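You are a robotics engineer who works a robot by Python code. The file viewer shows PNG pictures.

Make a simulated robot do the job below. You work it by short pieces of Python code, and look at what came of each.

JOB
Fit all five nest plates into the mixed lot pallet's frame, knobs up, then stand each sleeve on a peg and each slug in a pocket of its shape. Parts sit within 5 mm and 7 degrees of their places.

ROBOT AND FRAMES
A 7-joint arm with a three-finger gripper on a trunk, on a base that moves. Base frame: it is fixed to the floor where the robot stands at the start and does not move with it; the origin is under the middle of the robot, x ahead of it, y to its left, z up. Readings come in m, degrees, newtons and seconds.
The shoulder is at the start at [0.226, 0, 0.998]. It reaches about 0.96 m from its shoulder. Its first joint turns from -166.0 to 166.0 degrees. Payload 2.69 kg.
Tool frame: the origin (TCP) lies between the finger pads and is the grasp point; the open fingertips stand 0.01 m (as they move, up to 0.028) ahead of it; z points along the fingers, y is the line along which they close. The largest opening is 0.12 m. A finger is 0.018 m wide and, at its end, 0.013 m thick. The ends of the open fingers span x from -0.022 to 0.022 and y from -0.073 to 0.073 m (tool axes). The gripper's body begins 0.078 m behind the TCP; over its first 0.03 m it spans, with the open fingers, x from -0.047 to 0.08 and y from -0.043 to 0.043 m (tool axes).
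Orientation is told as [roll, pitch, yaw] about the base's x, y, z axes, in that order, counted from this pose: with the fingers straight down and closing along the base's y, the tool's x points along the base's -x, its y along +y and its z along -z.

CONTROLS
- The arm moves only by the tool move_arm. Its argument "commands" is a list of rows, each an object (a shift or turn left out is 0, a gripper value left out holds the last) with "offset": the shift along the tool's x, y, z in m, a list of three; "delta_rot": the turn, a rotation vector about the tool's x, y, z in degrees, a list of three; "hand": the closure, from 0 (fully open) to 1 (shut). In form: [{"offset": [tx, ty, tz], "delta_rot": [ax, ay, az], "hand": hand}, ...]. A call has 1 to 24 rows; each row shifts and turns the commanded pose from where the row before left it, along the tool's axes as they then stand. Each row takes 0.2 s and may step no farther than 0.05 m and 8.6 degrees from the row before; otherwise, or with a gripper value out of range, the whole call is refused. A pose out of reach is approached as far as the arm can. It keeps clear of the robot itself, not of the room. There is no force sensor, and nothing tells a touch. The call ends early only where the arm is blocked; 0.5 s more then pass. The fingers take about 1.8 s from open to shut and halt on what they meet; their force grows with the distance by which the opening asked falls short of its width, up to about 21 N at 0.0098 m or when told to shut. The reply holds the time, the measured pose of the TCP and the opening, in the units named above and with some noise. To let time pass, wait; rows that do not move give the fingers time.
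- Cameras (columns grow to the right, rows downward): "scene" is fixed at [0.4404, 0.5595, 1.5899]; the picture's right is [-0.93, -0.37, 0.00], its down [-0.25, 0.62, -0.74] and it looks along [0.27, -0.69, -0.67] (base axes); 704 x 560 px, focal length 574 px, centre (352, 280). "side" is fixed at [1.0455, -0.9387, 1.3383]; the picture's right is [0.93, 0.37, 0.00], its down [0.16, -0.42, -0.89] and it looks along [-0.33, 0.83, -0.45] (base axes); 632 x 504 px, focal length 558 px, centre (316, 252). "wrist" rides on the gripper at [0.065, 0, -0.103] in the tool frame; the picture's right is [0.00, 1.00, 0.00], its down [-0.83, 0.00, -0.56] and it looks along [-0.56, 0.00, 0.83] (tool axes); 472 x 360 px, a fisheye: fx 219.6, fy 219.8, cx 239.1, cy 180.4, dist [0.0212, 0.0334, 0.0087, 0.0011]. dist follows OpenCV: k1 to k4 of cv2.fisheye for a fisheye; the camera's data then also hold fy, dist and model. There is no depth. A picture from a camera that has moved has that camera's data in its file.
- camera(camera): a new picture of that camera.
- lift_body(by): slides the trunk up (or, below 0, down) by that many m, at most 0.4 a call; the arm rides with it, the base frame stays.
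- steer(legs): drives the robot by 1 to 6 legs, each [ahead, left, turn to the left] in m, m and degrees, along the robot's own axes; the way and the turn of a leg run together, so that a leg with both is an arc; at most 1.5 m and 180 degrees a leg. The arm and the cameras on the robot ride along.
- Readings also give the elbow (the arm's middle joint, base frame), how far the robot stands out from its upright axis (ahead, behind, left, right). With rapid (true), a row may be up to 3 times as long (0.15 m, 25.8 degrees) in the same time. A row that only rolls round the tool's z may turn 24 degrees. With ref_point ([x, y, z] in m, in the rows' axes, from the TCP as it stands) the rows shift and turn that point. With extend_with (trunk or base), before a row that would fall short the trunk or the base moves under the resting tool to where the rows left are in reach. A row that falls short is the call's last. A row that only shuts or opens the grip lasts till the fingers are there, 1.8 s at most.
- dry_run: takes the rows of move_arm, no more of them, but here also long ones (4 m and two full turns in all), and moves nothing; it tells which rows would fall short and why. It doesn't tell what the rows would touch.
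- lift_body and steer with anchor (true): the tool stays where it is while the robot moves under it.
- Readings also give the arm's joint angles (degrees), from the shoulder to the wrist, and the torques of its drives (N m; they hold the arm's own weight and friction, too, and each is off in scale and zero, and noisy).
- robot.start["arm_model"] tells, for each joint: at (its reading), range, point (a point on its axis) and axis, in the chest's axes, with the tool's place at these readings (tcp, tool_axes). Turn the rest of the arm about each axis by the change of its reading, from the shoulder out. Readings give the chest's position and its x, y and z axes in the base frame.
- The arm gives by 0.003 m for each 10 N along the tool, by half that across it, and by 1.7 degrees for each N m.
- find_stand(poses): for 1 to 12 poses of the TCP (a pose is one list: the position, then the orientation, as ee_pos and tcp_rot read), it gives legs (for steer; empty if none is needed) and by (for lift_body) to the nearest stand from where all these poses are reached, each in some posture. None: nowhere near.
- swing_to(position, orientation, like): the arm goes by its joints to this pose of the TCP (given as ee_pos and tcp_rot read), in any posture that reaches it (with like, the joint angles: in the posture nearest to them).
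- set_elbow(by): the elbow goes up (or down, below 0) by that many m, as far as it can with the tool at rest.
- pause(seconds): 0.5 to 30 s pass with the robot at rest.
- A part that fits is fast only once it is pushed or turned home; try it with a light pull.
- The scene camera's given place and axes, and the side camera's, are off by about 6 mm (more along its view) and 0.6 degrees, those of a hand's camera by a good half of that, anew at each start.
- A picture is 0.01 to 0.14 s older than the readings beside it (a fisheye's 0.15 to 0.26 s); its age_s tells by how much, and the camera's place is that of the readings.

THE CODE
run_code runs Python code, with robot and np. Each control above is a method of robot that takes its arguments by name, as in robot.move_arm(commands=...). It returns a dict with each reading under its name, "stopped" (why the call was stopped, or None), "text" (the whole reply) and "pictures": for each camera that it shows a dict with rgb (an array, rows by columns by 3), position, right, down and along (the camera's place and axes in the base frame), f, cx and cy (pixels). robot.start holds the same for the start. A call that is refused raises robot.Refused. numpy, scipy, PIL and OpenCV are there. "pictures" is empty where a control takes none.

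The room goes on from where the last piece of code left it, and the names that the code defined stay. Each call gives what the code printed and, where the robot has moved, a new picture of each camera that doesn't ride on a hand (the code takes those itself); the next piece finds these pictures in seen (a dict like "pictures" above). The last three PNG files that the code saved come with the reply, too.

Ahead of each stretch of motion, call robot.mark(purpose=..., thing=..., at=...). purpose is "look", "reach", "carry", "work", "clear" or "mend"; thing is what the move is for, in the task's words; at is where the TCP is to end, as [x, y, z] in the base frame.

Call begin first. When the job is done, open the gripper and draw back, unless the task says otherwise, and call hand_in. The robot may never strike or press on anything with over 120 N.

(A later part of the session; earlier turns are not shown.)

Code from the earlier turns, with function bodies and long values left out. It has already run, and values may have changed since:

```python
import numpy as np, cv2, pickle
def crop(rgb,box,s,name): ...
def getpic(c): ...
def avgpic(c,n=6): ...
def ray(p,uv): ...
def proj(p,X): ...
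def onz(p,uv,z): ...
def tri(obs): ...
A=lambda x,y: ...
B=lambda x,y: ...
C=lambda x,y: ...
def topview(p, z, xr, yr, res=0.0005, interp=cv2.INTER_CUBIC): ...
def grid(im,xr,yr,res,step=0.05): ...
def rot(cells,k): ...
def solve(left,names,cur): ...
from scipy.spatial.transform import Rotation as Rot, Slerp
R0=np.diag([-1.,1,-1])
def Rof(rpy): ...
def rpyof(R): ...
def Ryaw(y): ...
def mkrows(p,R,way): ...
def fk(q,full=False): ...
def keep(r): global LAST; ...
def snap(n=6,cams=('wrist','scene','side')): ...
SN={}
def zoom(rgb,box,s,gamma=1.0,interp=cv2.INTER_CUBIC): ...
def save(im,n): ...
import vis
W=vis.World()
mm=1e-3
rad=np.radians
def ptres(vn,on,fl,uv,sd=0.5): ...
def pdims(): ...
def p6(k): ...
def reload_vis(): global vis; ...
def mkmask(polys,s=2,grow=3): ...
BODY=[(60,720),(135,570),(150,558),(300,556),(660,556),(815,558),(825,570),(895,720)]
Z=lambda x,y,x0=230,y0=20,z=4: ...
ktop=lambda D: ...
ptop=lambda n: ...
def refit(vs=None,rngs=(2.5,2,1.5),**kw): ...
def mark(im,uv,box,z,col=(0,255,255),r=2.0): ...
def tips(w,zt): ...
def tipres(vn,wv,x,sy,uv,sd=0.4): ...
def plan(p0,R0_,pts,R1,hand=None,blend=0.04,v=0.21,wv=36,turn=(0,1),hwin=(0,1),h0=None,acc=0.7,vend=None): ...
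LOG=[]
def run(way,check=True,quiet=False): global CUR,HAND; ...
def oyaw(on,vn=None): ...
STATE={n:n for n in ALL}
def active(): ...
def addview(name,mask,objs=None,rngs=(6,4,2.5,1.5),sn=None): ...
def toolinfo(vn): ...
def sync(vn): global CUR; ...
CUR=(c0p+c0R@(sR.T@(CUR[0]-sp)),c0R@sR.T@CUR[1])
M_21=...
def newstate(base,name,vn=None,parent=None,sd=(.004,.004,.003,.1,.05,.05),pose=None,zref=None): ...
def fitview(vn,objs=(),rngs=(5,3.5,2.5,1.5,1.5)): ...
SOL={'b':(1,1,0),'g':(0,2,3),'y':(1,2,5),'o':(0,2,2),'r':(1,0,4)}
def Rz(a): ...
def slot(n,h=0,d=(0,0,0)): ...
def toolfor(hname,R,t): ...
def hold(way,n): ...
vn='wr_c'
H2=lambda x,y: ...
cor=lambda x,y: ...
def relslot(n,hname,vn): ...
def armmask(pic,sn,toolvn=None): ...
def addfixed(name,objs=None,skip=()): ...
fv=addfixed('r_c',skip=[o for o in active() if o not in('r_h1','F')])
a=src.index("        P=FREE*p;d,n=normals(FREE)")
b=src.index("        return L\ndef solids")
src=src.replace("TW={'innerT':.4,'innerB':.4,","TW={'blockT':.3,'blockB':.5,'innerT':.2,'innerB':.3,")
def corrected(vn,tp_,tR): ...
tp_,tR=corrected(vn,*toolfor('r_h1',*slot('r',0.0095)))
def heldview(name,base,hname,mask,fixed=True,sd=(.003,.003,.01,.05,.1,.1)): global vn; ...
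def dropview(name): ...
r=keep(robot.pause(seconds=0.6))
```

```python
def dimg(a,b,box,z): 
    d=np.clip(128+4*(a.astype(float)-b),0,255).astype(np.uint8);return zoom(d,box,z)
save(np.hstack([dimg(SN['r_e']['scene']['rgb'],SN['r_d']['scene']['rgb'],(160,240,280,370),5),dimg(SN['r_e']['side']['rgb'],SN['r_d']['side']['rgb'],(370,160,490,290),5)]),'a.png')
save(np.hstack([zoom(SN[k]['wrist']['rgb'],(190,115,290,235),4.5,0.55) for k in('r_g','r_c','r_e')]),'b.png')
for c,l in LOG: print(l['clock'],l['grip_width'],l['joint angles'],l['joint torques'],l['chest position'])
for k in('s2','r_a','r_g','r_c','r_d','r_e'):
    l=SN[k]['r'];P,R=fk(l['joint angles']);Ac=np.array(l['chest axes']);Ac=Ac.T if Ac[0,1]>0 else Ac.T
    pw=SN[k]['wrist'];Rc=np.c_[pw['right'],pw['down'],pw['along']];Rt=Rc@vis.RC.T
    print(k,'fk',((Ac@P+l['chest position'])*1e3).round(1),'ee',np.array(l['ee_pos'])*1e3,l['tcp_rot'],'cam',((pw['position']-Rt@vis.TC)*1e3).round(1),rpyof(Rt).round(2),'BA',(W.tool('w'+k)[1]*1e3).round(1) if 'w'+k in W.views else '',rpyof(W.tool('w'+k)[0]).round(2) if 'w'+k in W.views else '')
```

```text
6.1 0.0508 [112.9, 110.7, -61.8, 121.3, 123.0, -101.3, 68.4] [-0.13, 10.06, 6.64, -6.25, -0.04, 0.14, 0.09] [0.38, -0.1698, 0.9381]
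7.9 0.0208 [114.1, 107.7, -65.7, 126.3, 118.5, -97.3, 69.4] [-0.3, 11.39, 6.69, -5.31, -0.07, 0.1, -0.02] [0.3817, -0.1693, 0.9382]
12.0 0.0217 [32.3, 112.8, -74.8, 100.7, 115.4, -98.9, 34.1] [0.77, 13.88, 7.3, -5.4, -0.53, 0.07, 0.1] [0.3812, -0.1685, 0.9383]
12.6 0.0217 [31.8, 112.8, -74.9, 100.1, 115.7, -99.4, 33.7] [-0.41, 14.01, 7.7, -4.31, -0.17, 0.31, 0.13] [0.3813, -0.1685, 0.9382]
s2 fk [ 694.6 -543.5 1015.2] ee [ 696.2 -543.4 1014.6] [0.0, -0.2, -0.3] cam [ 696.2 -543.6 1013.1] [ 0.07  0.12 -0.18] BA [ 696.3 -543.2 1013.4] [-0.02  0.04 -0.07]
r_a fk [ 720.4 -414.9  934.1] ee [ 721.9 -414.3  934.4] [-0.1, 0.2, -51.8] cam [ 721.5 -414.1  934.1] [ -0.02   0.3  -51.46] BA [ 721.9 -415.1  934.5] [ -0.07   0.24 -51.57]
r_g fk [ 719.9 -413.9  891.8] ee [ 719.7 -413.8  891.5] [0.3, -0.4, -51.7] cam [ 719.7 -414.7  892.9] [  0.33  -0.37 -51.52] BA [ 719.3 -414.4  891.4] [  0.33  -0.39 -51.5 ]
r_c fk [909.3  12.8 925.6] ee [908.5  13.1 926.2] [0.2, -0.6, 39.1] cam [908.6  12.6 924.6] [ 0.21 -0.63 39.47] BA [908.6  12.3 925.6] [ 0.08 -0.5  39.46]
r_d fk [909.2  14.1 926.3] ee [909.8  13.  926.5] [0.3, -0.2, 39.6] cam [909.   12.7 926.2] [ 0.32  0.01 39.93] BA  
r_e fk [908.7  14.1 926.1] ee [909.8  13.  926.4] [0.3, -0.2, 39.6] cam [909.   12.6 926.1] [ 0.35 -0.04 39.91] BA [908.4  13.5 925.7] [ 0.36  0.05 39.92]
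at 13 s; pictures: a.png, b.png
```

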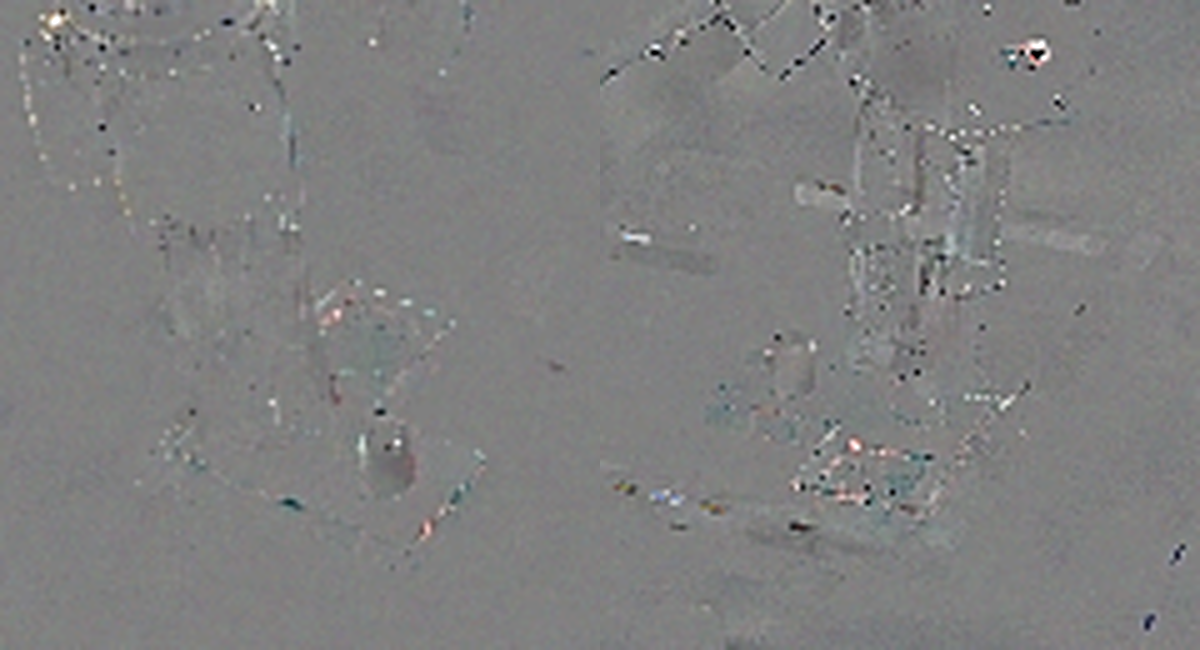

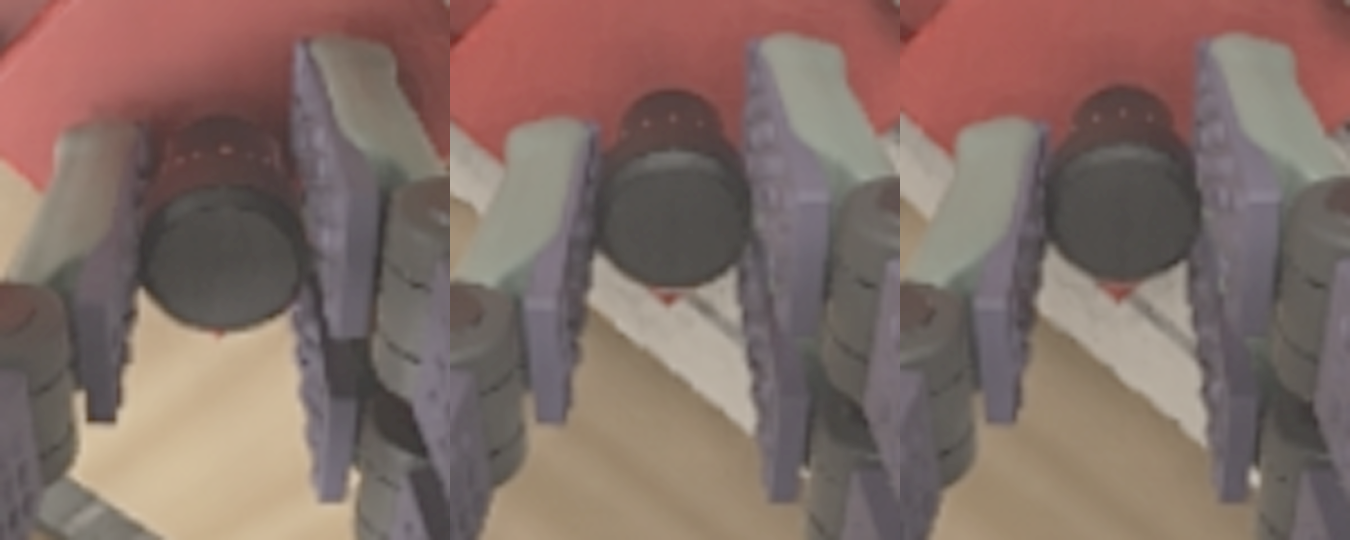

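```python
tp_=CUR[0]+np.array([0,-.0003,-.0072]);tR=CUR[1]
way=[(CUR[0]+(tp_-CUR[0])*f,tR,1.0) for f in(.5,1,1,1)]
r=run(way)
SN['r_f']=snap(6)
heldview('r_f','r0','r_h4',M_21);relslot('r','r_h4',vn)
save(W.draw(vn,(100,0,472,290),3.6),'a.png')
save(np.hstack([zoom(SN[k]['wrist']['rgb'],(190,115,290,235),4.5,0.55) for k in('r_g','r_e','r_f')]),'b.png')
```

```text
4 rows; stopped None t 14.0 ee [0.9085, 0.0136, 0.9203] [0.2, 0.1, 39.6] err [ 3.1 -0.5  1.4] w 0.0217 q [31.7, 112.4, -75.3, 100.6, 115.3, -99.2, 34.0] elbow [0.7776, -0.3129, 1.0811] tq [-0.16, 14.32, 7.23, -5.01, -0.14, 0.08, 0.13]
scene_r_f r_h4:96/0.90 F:589/0.14
side_r_f r_h4:80/0.24 F:254/0.12
wr_f r_h4:188/0.33 y0:163/0.17 sl1:14/0.11 sl2:22/0.23 F:517/0.27
tool [908.   13.4 920.3] [ 0.26  0.24 39.88] vs CUR [ 2.6 -0.7  1.4] [ 0.11  0.07 -0.01]
in hand before [  0.16  -0.35 -55.73  43.45  -0.09  -0.88] now [  0.    -0.92 -53.86  43.93  -0.62  -1.16]
rel slot (frame axes) mm [ 1.02 -0.73  3.36] rot [ 0.41 -0.89  0.13]
at 14 s; pictures: scene, side, a.png, b.png
```

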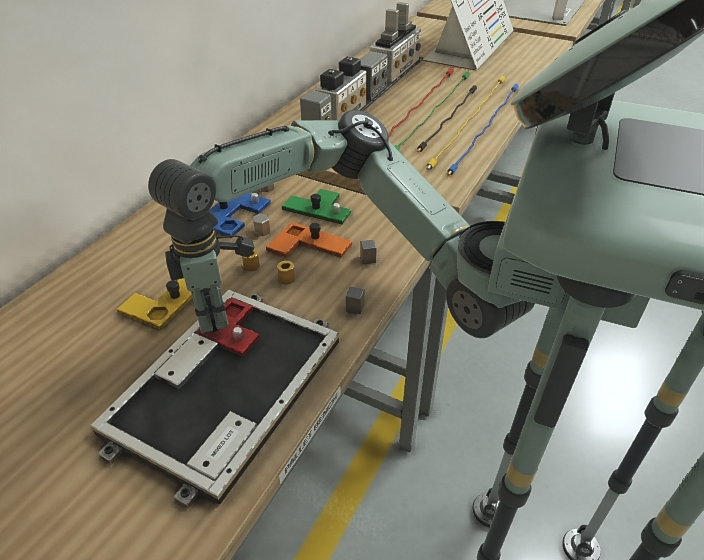

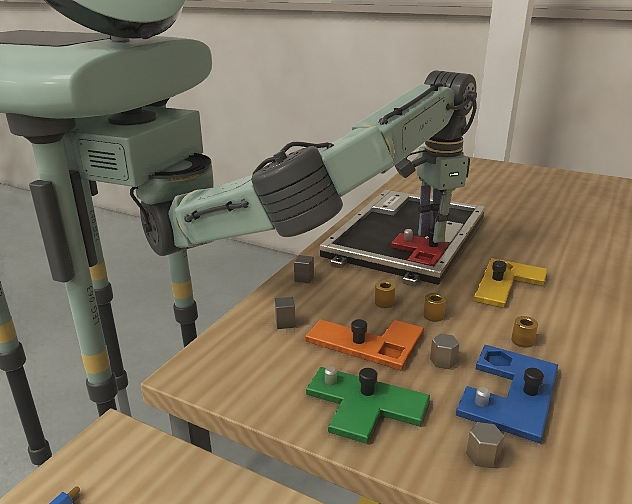

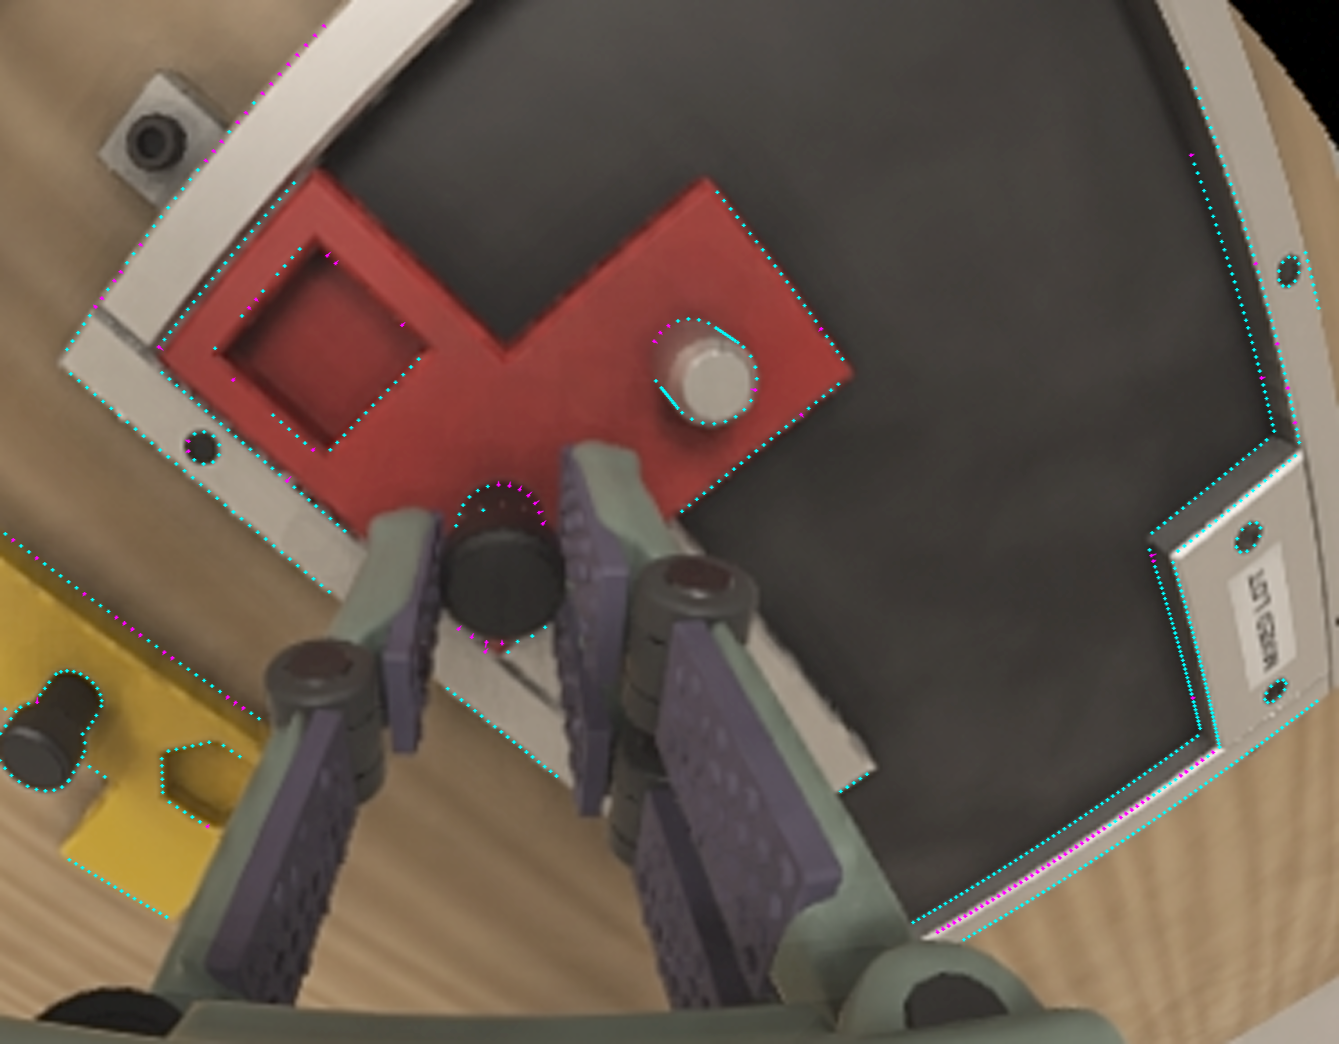

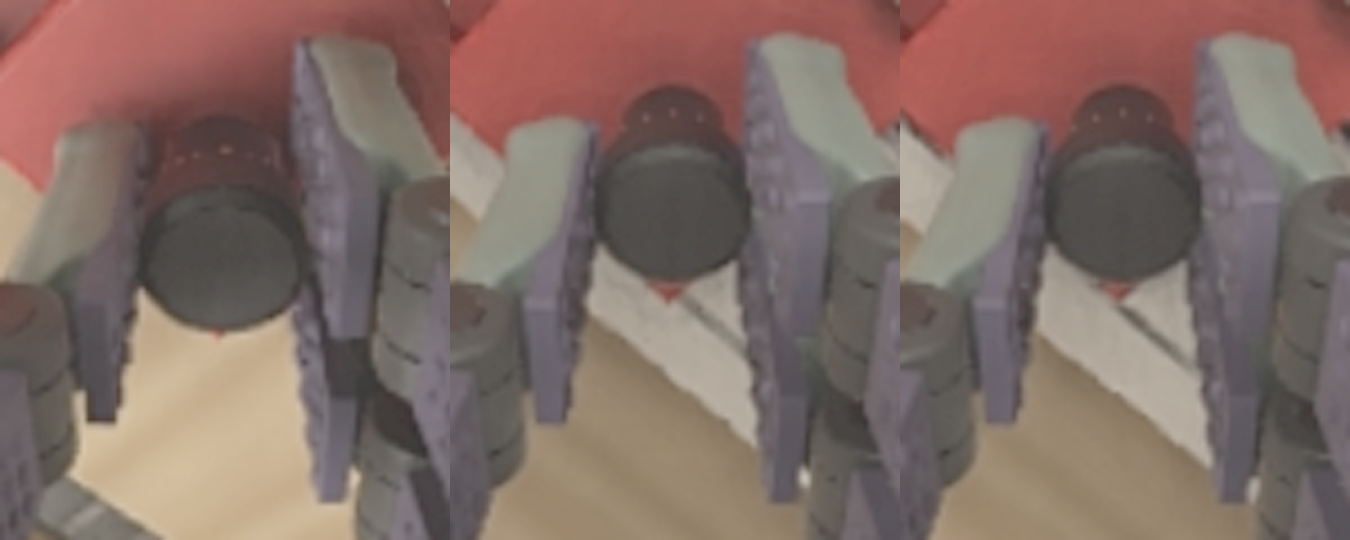

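```python
dropview('r_f')
tp_=CUR[0]+np.array([0,0,-.001]);tR=CUR[1]
r=run([(tp_,tR,1.0),(tp_,tR,1.0)])
robot.mark(purpose='clear',thing='red nest plate',at=[float(tp_[0]),float(tp_[1]),0.96])
r=run([(tp_,tR,0.62)])
SN['r_o']=snap(6)
crop(SN['r_o']['wrist']['rgb'],(0,0,472,360),2,'a.png')
save(np.hstack([zoom(SN[k]['side']['rgb'],(380,200,470,290),5,0.7) for k in('r_e','r_f','r_o')]),'c.png')
```

```text
2 rows; stopped None t 14.5 ee [0.9085, 0.0137, 0.92] [0.1, 0.1, 39.5] err [ 3.1 -0.4  2.1] w 0.0217 q [31.7, 112.4, -75.3, 100.7, 115.2, -99.2, 34.0] elbow [0.7776, -0.3129, 1.0811] tq [0.54, 12.81, 6.66, -3.47, 0.09, 0.26, 0.09]
1 rows; stopped None t 15.3 ee [0.9084, 0.0124, 0.9197] [0.1, 0.1, 39.5] err [ 3.  -1.7  1.8] w 0.046 q [31.7, 112.3, -75.4, 100.8, 115.1, -99.1, 34.1] elbow [0.7787, -0.3134, 1.0828] tq [0.02, 14.39, 7.62, -3.87, -0.12, 0.15, 0.16]
at 15 s; pictures: scene, side, a.png, c.png
```

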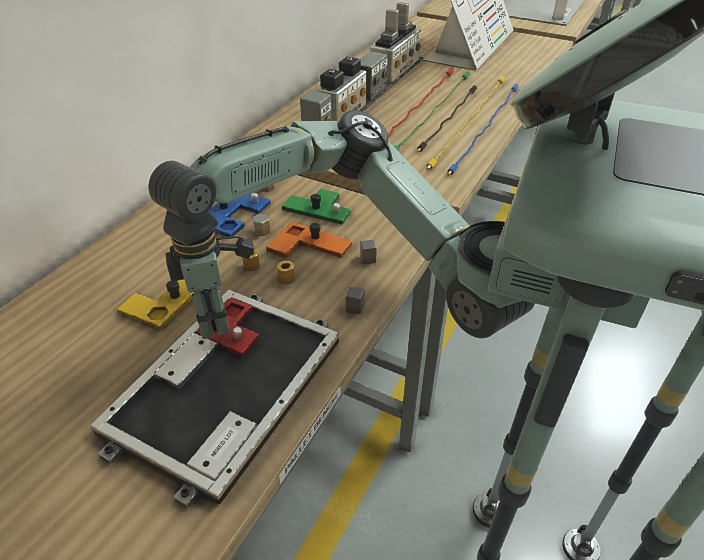

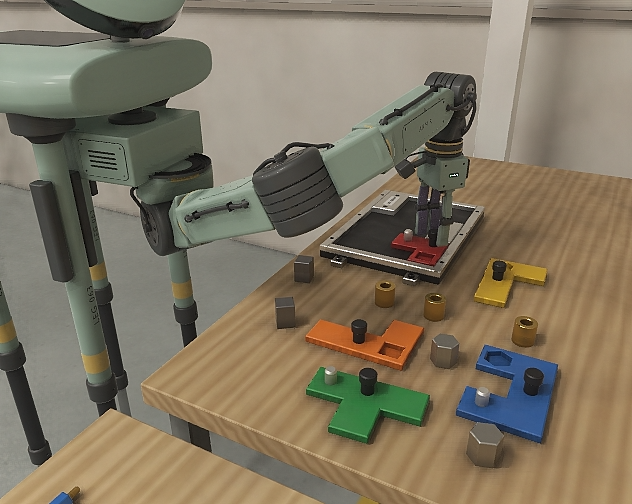

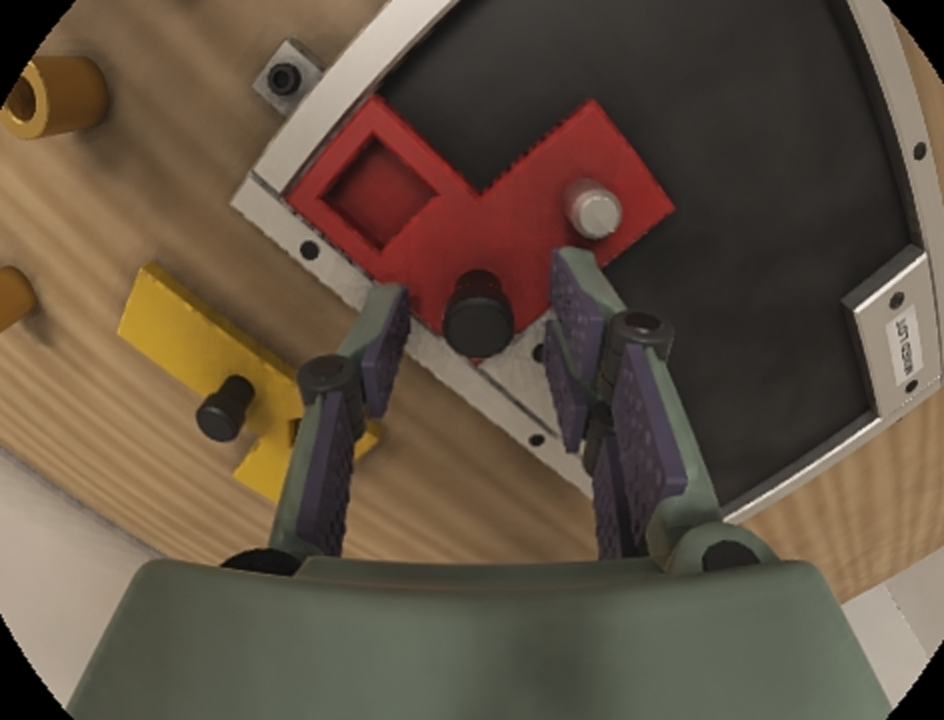

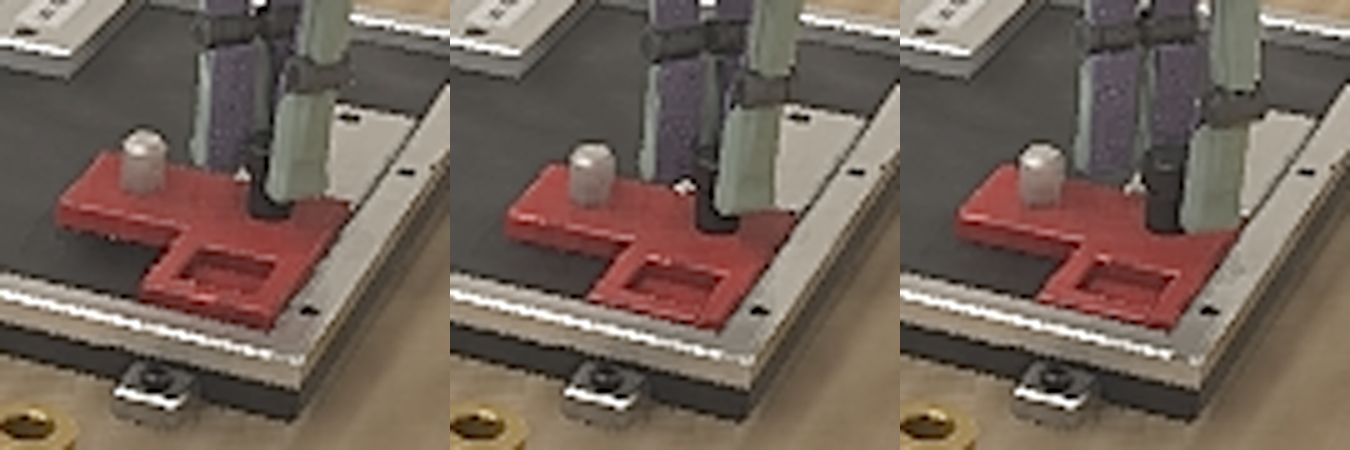

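```python
M_46=mkmask([BODY,[(403,283),(412,300),(408,335),(385,417),(362,420),(352,460),(343,555),(220,565),(268,545),(302,405),(295,375),(308,357),(340,350),(372,287)],[(552,248),(592,250),(626,310),(662,313),(675,335),(670,368),(722,520),(760,535),(778,562),(594,562),(592,478),(582,450),(566,452),(543,360),(546,322),(553,318),(548,290)]])
def placed(name,base,pname,mask,n):
    global vn
    newstate(base,pname,vn,'F',sd=(.003,.003,.002,.05,.02,.02),pose=slot(n))
    vn='w'+name;W.view(vn,'wrist',SN[name]['wrist'],active(),mask)
    W.views[vn]['skip']={pname};fitview(vn,rngs=(5,3,2));W.views[vn]['skip']=set()
    fv=addfixed(name,skip=[o for o in active() if o!='F' and W.objs[o]['parent']!='F'])
    for rng in(2.5,2,1.5,1.5):
        for v in fv+[vn]:W.measure(v,rng)
        W.solve(free=lambda k:isinstance(k,tuple) and k[0] in(vn,pname),keys=[k for k in W.obs if k[0]==vn or k[1]==pname],c=rng/3)
    W.stats(fv+[vn]);toolinfo(vn);relslot(n,pname,vn)
placed('r_o','r0','r1',M_46,'r')
save(W.draw(vn,(100,0,472,290),3.6),'a.png');save(W.draw('scene_r_o',(170,280,290,380),9),'b.png')
```

```text
scene_r_o r1:97/0.21 F:577/0.13
side_r_o r1:85/0.19 F:248/0.11
wr_o r1:254/0.37 y0:133/0.14 sl1:12/0.13 sl2:22/0.20 F:561/0.27
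tool [907.8  13.7 918.4] [ 0.13  0.37 39.88] vs CUR [ 2.4 -0.4  0.5] [-0.03  0.2  -0.02]
rel slot (frame axes) mm [ 0.46 -0.16  1.09] rot [ 0.06 -0.01 -0.29]
at 15 s; pictures: a.png, b.png
```

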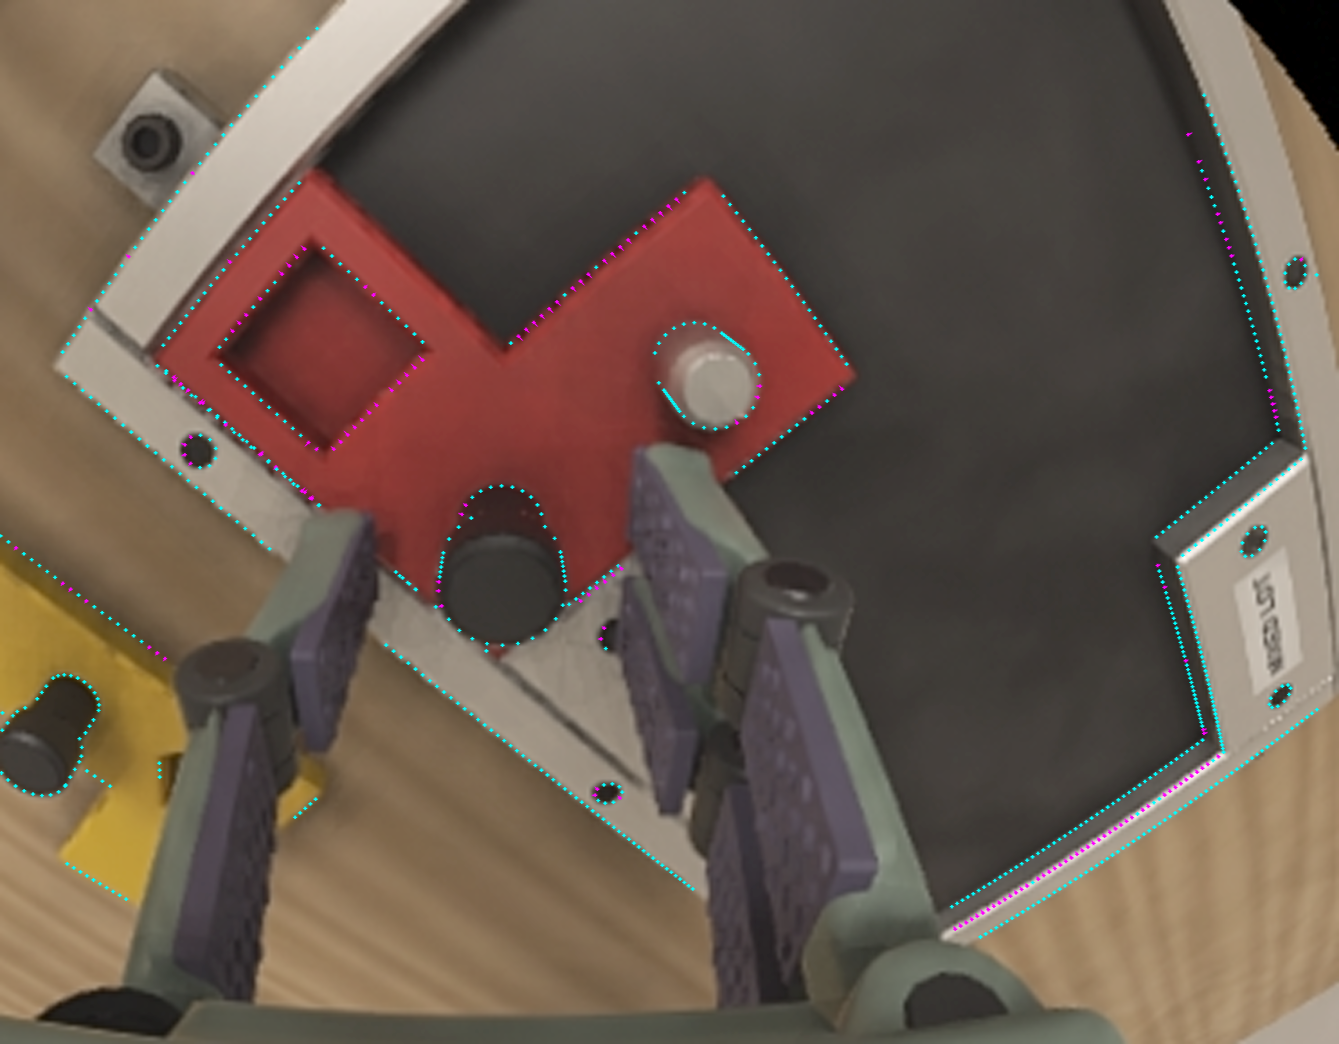

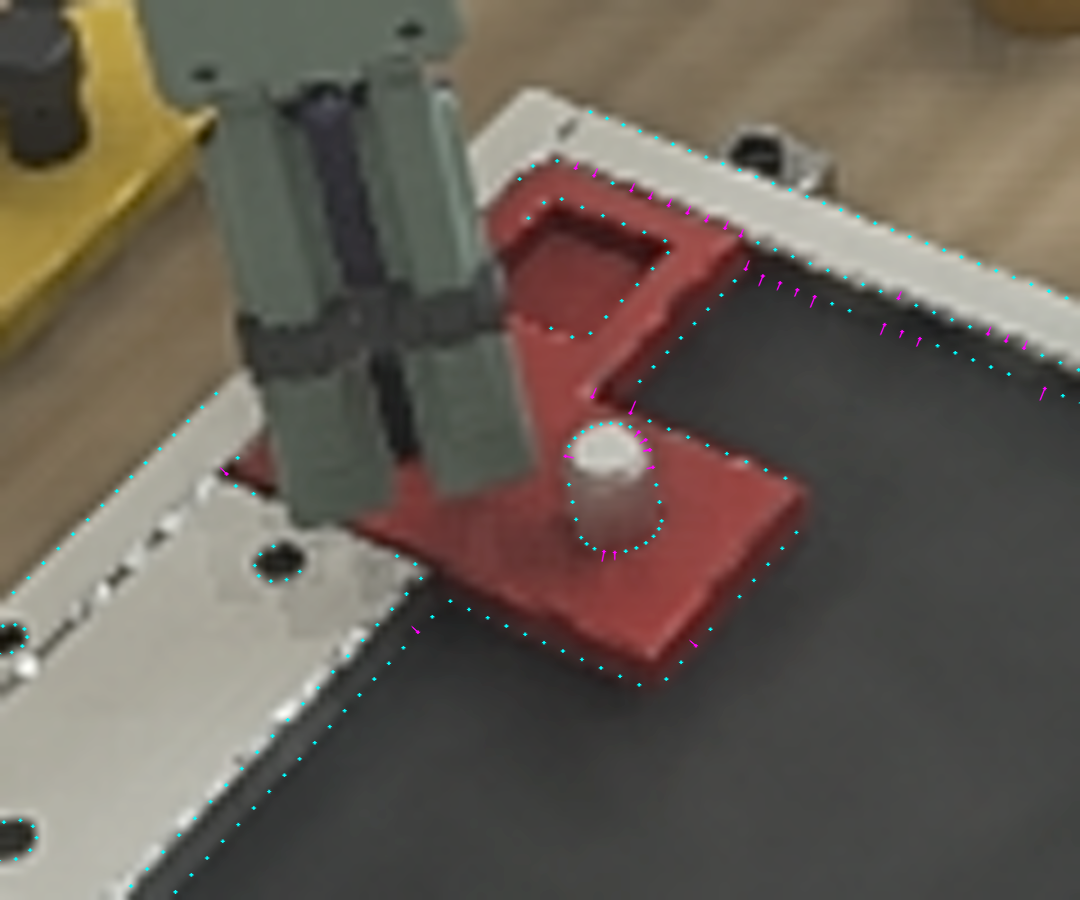

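```python
W.dim('mat',1*mm,1*mm)
def seat(pname):
    W.objs[pname]['zref']={'mat':1}
    for i in(2,4,5): W.v[(pname,i)]=0;W.m[(pname,i)]=0;W.sd[(pname,i)]=(.0001 if i==2 else .001)
seat('r1')
def slot(n,h=0,d=(0,0,0)):
    k,R_,C_=SOL[n];A_,b=W.objRT('F');p=W.v['p']
    return A_@Rz(90*k+d[2]),b+A_@np.array([(1.5-R_)*p+d[0],(2.5-C_)*p+d[1],h+W.v['mat']])
refit(vs=['wr_o','scene_r_o','side_r_o'],rngs=(1.5,));pdims();relslot('r','r1',vn);print(p6('F'),p6('y0'))
OFF=np.array([.002,-.0004,.0003])
def reach(base,yaw,h,hand,name,thing,zc=0.962,blend=(0.03,0.035),wv=41):
    k=W.objRT(STATE[base])[1];g=np.array([k[0],k[1],W.v['zt']+h])
    robot.mark(purpose='reach',thing=thing,at=[float(v) for v in g]);g=g-OFF
    way=plan(*CUR,[[*CUR[0][:2],zc],[*g[:2],zc],g],Ryaw(yaw),hand=hand,hwin=(.25,1),blend=list(blend),turn=(.07,.85),wv=wv)
    r=run(hold(way,2));SN[name]=snap(6);return r
r=reach('y0',oyaw('y0')-45,0.045,0.62,'y_a','yellow nest plate')
vn=addview('y_a',M_46);W.stats([vn]);toolinfo(vn)
def inhand(on):
    A_,b=W.tool(vn);A_=A_@R0;R,t=W.objRT(on,vn);print(on,'under hand',(A_.T@(t-b)*1e3).round(2),Rot.from_matrix(A_.T@R).as_euler('xyz',degrees=True).round(2))
inhand('y0')
save(W.draw(vn,(60,0,472,290),3.2),'a.png')
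```

```text
p=50.00(0.06) g=0.65(0.05) tp=10.83(0.14) rb=1.32(0.18) hr=11.02(0.06) hz0=17.07(0.30) hz1=30.05(0.25) hrb=2.08(0.42) sr=8.28(0.07) pr=7.75(0.06) ph=20.37(0.42) prb=3.42(0.69) hexp=33.66(0.30) sqp=30.20(0.11) pd=5.00(0.00) slr=15.87(0.09) slh=32.68(0.20) srb=0.20(0.27) sli=8.27(0.18) hexs=31.64(0.20) hexh=34.66(0.28) sqs=27.74(0.18) sqh=38.29(0.24) grb=0.46(0.29) e=0.60(0.10) eb=0.24(0.09) ww=16.03(0.15) wh=9.23(0.11) frb=1.07(0.24) bx=108.50(0.14) by=130.19(0.17) br=3.59(0.05) br2=4.62(0.06) bh=1.29(0.12) bb=37.04(0.10) zt=847.98(0.80) fb=15.17(0.19) a_y=-0.72(1.83) a_b=-0.61(2.46) a_o=0.07(0.77) a_r=0.27(0.35) bo=0.00(1.00) bo2=0.00(1.00) fw=60.53(0.24) fz=9.99(0.67) fx=0.40(0.11) ft=0.24(0.19) bkh=10.95(0.12) mat=1.33(0.23) {'scene': np.float64(0.05), 'side': np.float64(0.12), 'wrist': np.float64(0.08)}
rel slot (frame axes) mm [ 0.38 -0.13  0.  ] rot [ 0.  -0.  -0.3]
[841.05  96.01   0.    -6.32   0.     0.  ] [1031.12  -43.45    0.     -3.94    0.      0.  ]
16 rows; stopped None t 18.6 ee [1.03, -0.0439, 0.8944] [-0.1, 0.1, -49.3] err [ 0.9 -0.9  1.7] w 0.046 q [29.4, 111.4, -85.9, 80.1, 110.7, -97.5, 101.7] elbow [0.7904, -0.3054, 1.0721] tq [-0.14, 17.18, 7.72, -3.73, -0.11, 0.07, 0.06]
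wy_a r1:58/1.15 g0:83/0.26 o0:85/0.24 b0:9/0.10 y0:199/0.27 sl1:12/0.29 sl2:62/0.15 sl3:33/0.17 hex2:32/0.13 F:110/0.30
tool [1030.9  -44.2  894.3] [ -0.16   0.37 -49.11] vs CUR [ 1.8 -1.2  1.7] [-0.16  0.37 -0.18]
y0 under hand [ -0.15   0.76 -46.36] [-0.15 -0.38 45.18]
at 19 s; pictures: scene, side, a.png
```

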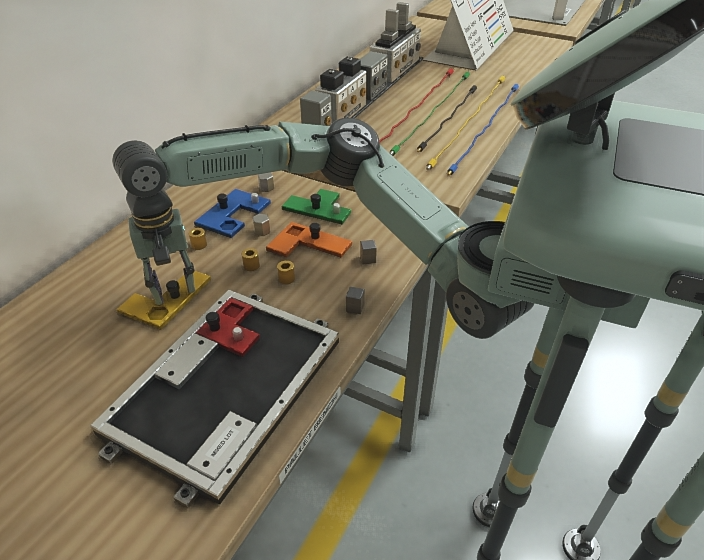

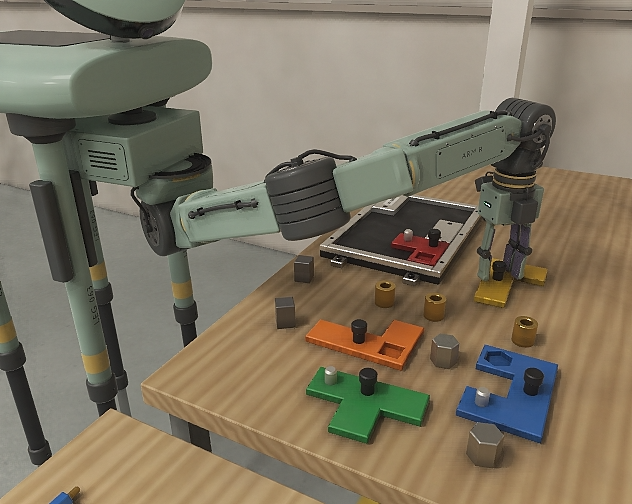

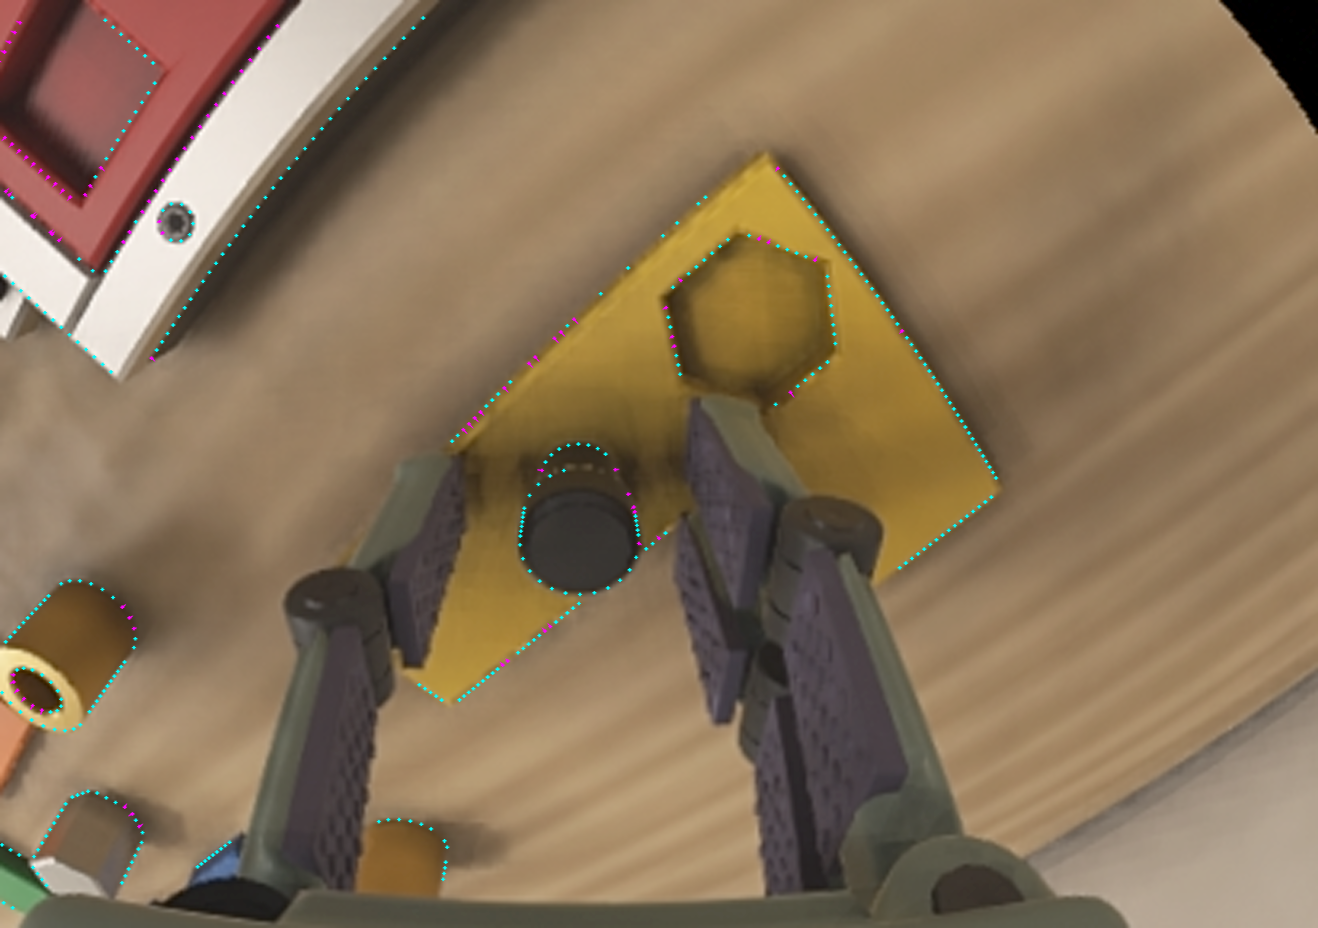

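```python
r=run([(CUR[0],CUR[1],1.0)]+[(CUR[0],CUR[1],1.0)]*2)
SN['y_g']=snap(6)
heldview('y_g','y0','y_h0',M_21,fixed=False)
save(W.draw(vn,(60,0,472,290),3.2),'a.png')
save(np.hstack([zoom(SN[k]['wrist']['rgb'],(190,115,290,235),4.5,0.55) for k in('r_g','r_e','y_g')]),'b.png')
save(zoom(SN['y_g']['side']['rgb'],(465,210,555,310),9,0.7),'c.png')
```

```text
3 rows; stopped None t 20.0 ee [1.0299, -0.0438, 0.8946] [-0.1, 0.1, -49.3] err [ 0.8 -0.8  1.9] w 0.0211 q [29.4, 111.3, -85.8, 80.1, 110.7, -97.5, 101.7] elbow [0.7904, -0.3054, 1.0721] tq [-0.1, 17.3, 6.84, -3.41, -0.15, 0.19, 0.12]
wy_g r1:61/0.97 g0:79/0.20 o0:85/0.23 b0:14/0.06 y_h0:199/0.17 sl1:8/0.09 sl2:62/0.18 sl3:34/0.26 hex2:32/0.15 F:114/0.36
tool [1031.2  -43.5  895.3] [ -0.05   0.54 -49.11] vs CUR [ 2.1 -0.5  2.7] [-0.05  0.54 -0.18]
in hand before [1031.12  -43.45    0.     -3.94    0.      0.  ] now [  0.74   0.99 -47.06  44.95  -0.72  -0.28]
at 20 s; pictures: scene, side, a.png, b.png, c.png
```

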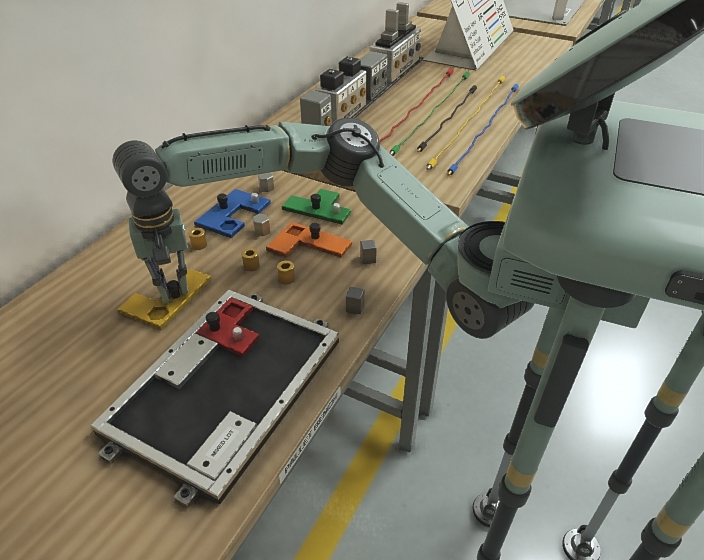

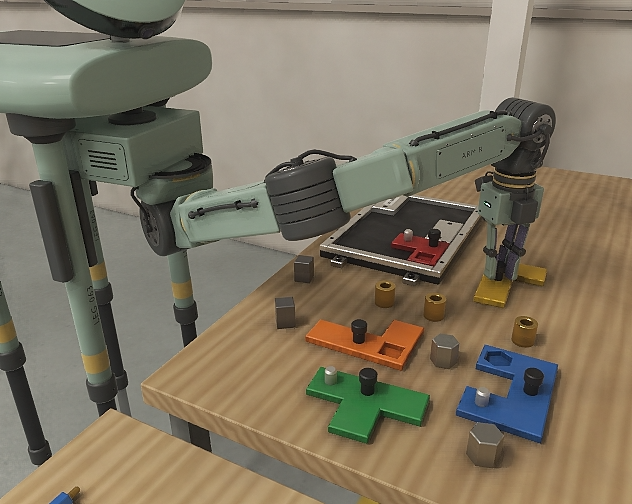

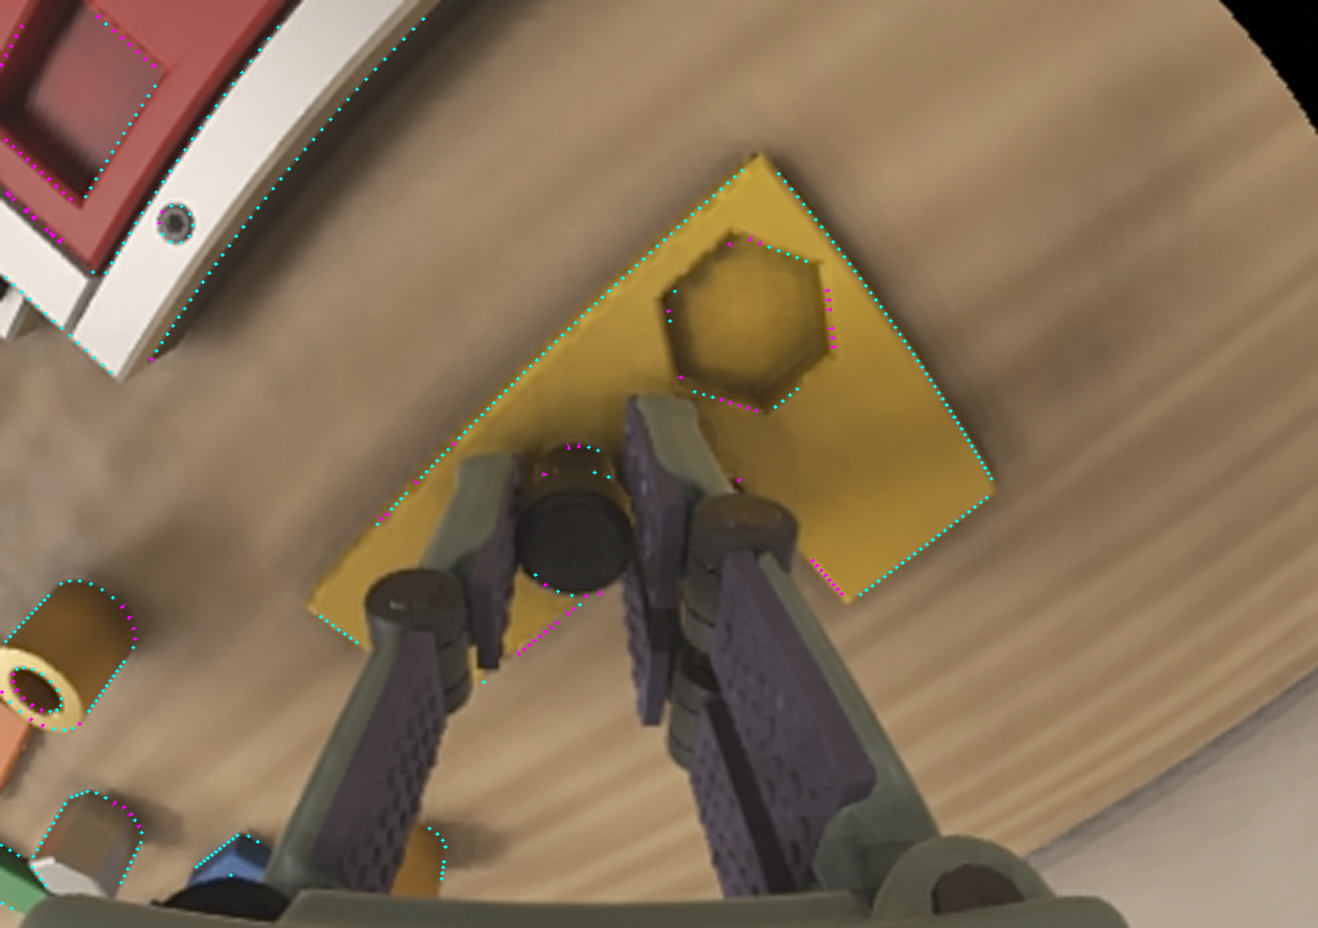

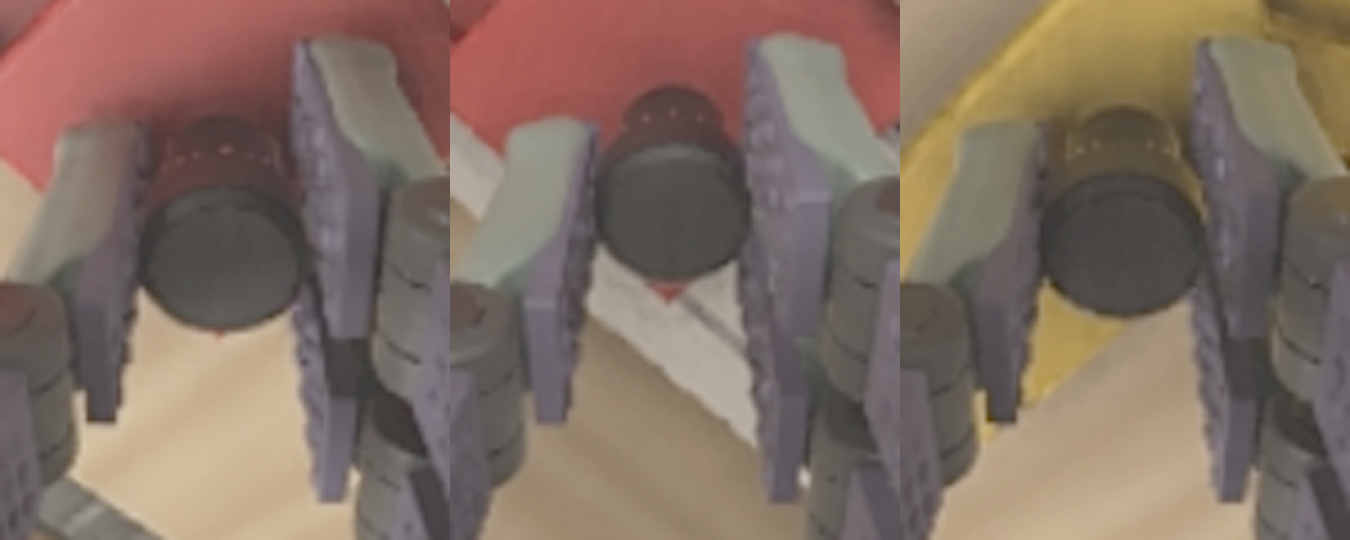

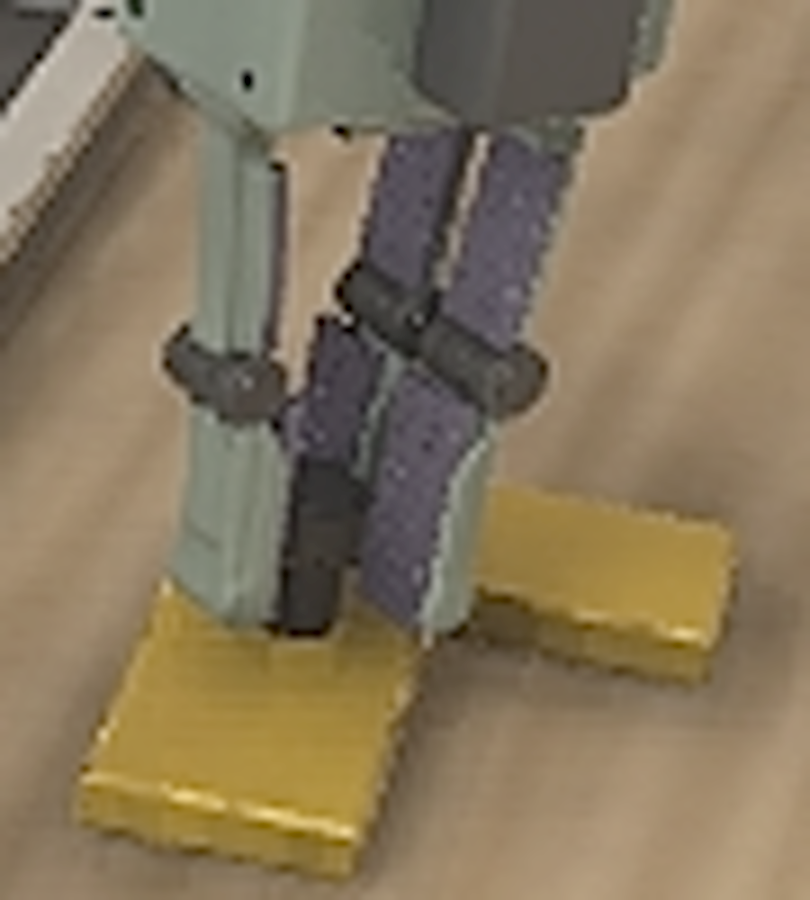

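```python
# colour-weighted edges for the plates, and a multi-start fit
src=src.replace("off,g=findedge(V['img'],uv[ok],n[ok],rng);idx=np.where(ok)[0];good=g>6","""off,g=findedge(V['img'],uv[ok],n[ok],rng);idx=np.where(ok)[0]
            pl=tags[idx]=='plate'
            if pl.any():
                if 'chr' not in V: V['chr']=np.ascontiguousarray(V['img']@np.array([[.2,1.,.5],[.2,-1.,.5],[.2,0,-1.]],np.float32))
                off[pl],g[pl]=findedge(V['chr'],uv[idx[pl]],n[idx[pl]],rng)
            good=g>5""")
reload_vis()
def score(v,on):
    o=W.obs.get((v,on));return 0 if o is None else float((o['w']*np.exp(-.5*(W.res((v,on))/.6)**2)).sum())
def multistart(vs,on,starts,rngs=(3,2,1.5)):
    v0=W.get(on);best=None
    for d in starts:
        for i in range(6): W.v[(on,i)]=v0[i]+(d[i] if i<len(d) else 0)
        for rng in rngs:
            for v in vs: W.measure(v,rng,only=[on])
            ks=[k for k in W.obs if k[1]==on and k[0] in vs]
            if ks: W.solve(free=lambda k:isinstance(k,tuple) and k[0]==on,keys=ks,c=rng/3)
        sc=sum(score(v,on) for v in vs)
        if best is None or sc>best[0]: best=(sc,W.get(on))
    for i in range(6): W.v[(on,i)]=best[1][i]
    for v in vs: W.measure(v,1.5,only=[on])
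    return best[0]
ST=[(0,0,0),(.001,0,0),(-.001,0,0),(0,.001,0),(0,-.001,0),(0,0,.0015),(0,0,-.0015)]
for i,x in enumerate((0,-.0004,-.0464,rad(45),0,0)): W.v[('y_h0',i)]=x
print(multistart([vn],'y_h0',ST),p6('y_h0'))
def carry(n,hname,name,thing,h=0.019,zslip=-0.056,zc=0.985,via=(),turn=(.1,.92)):
    z=W.v[(hname,2)];W.v[(hname,2)]=zslip;tl=[W.v[(hname,i)] for i in(4,5)];W.v[(hname,4)]=W.v[(hname,5)]=0
    tp_,tR=toolfor(hname,*slot(n,h));W.v[(hname,2)]=z;W.v[(hname,4)],W.v[(hname,5)]=tl
    robot.mark(purpose='carry',thing=thing,at=[float(v) for v in toolfor(hname,*slot(n,0))[0]]);tp_=tp_-OFF
    way=plan(*CUR,[[*CUR[0][:2],zc],*via,[*tp_[:2],zc],tp_],tR,blend=[0.04]+[.08]*len(via)+[0.03],turn=turn,hand=1.0,wv=40)
    r=run(hold(way,min(3,24-len(way))));SN[name]=snap(6)
carry('y','y_h0','y_c','yellow nest plate')
crop(SN['y_c']['wrist']['rgb'],(0,0,472,360),2,'a.png')
```

```text
120.74282014950084 [  0.49   0.61 -47.05  44.79  -0.49  -0.46]
18 rows; stopped None t 23.7 ee [0.8012, -0.0261, 0.9413] [0.1, -0.3, 38.7] err [ 0.8 -0.2  2.1] w 0.0211 q [39.8, 106.6, -59.5, 119.3, 120.3, -106.2, 49.5] elbow [0.7617, -0.3675, 1.0587] tq [-0.37, 11.91, 6.54, -5.13, 0.0, 0.09, 0.13]
at 24 s; pictures: scene, side, a.png
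```

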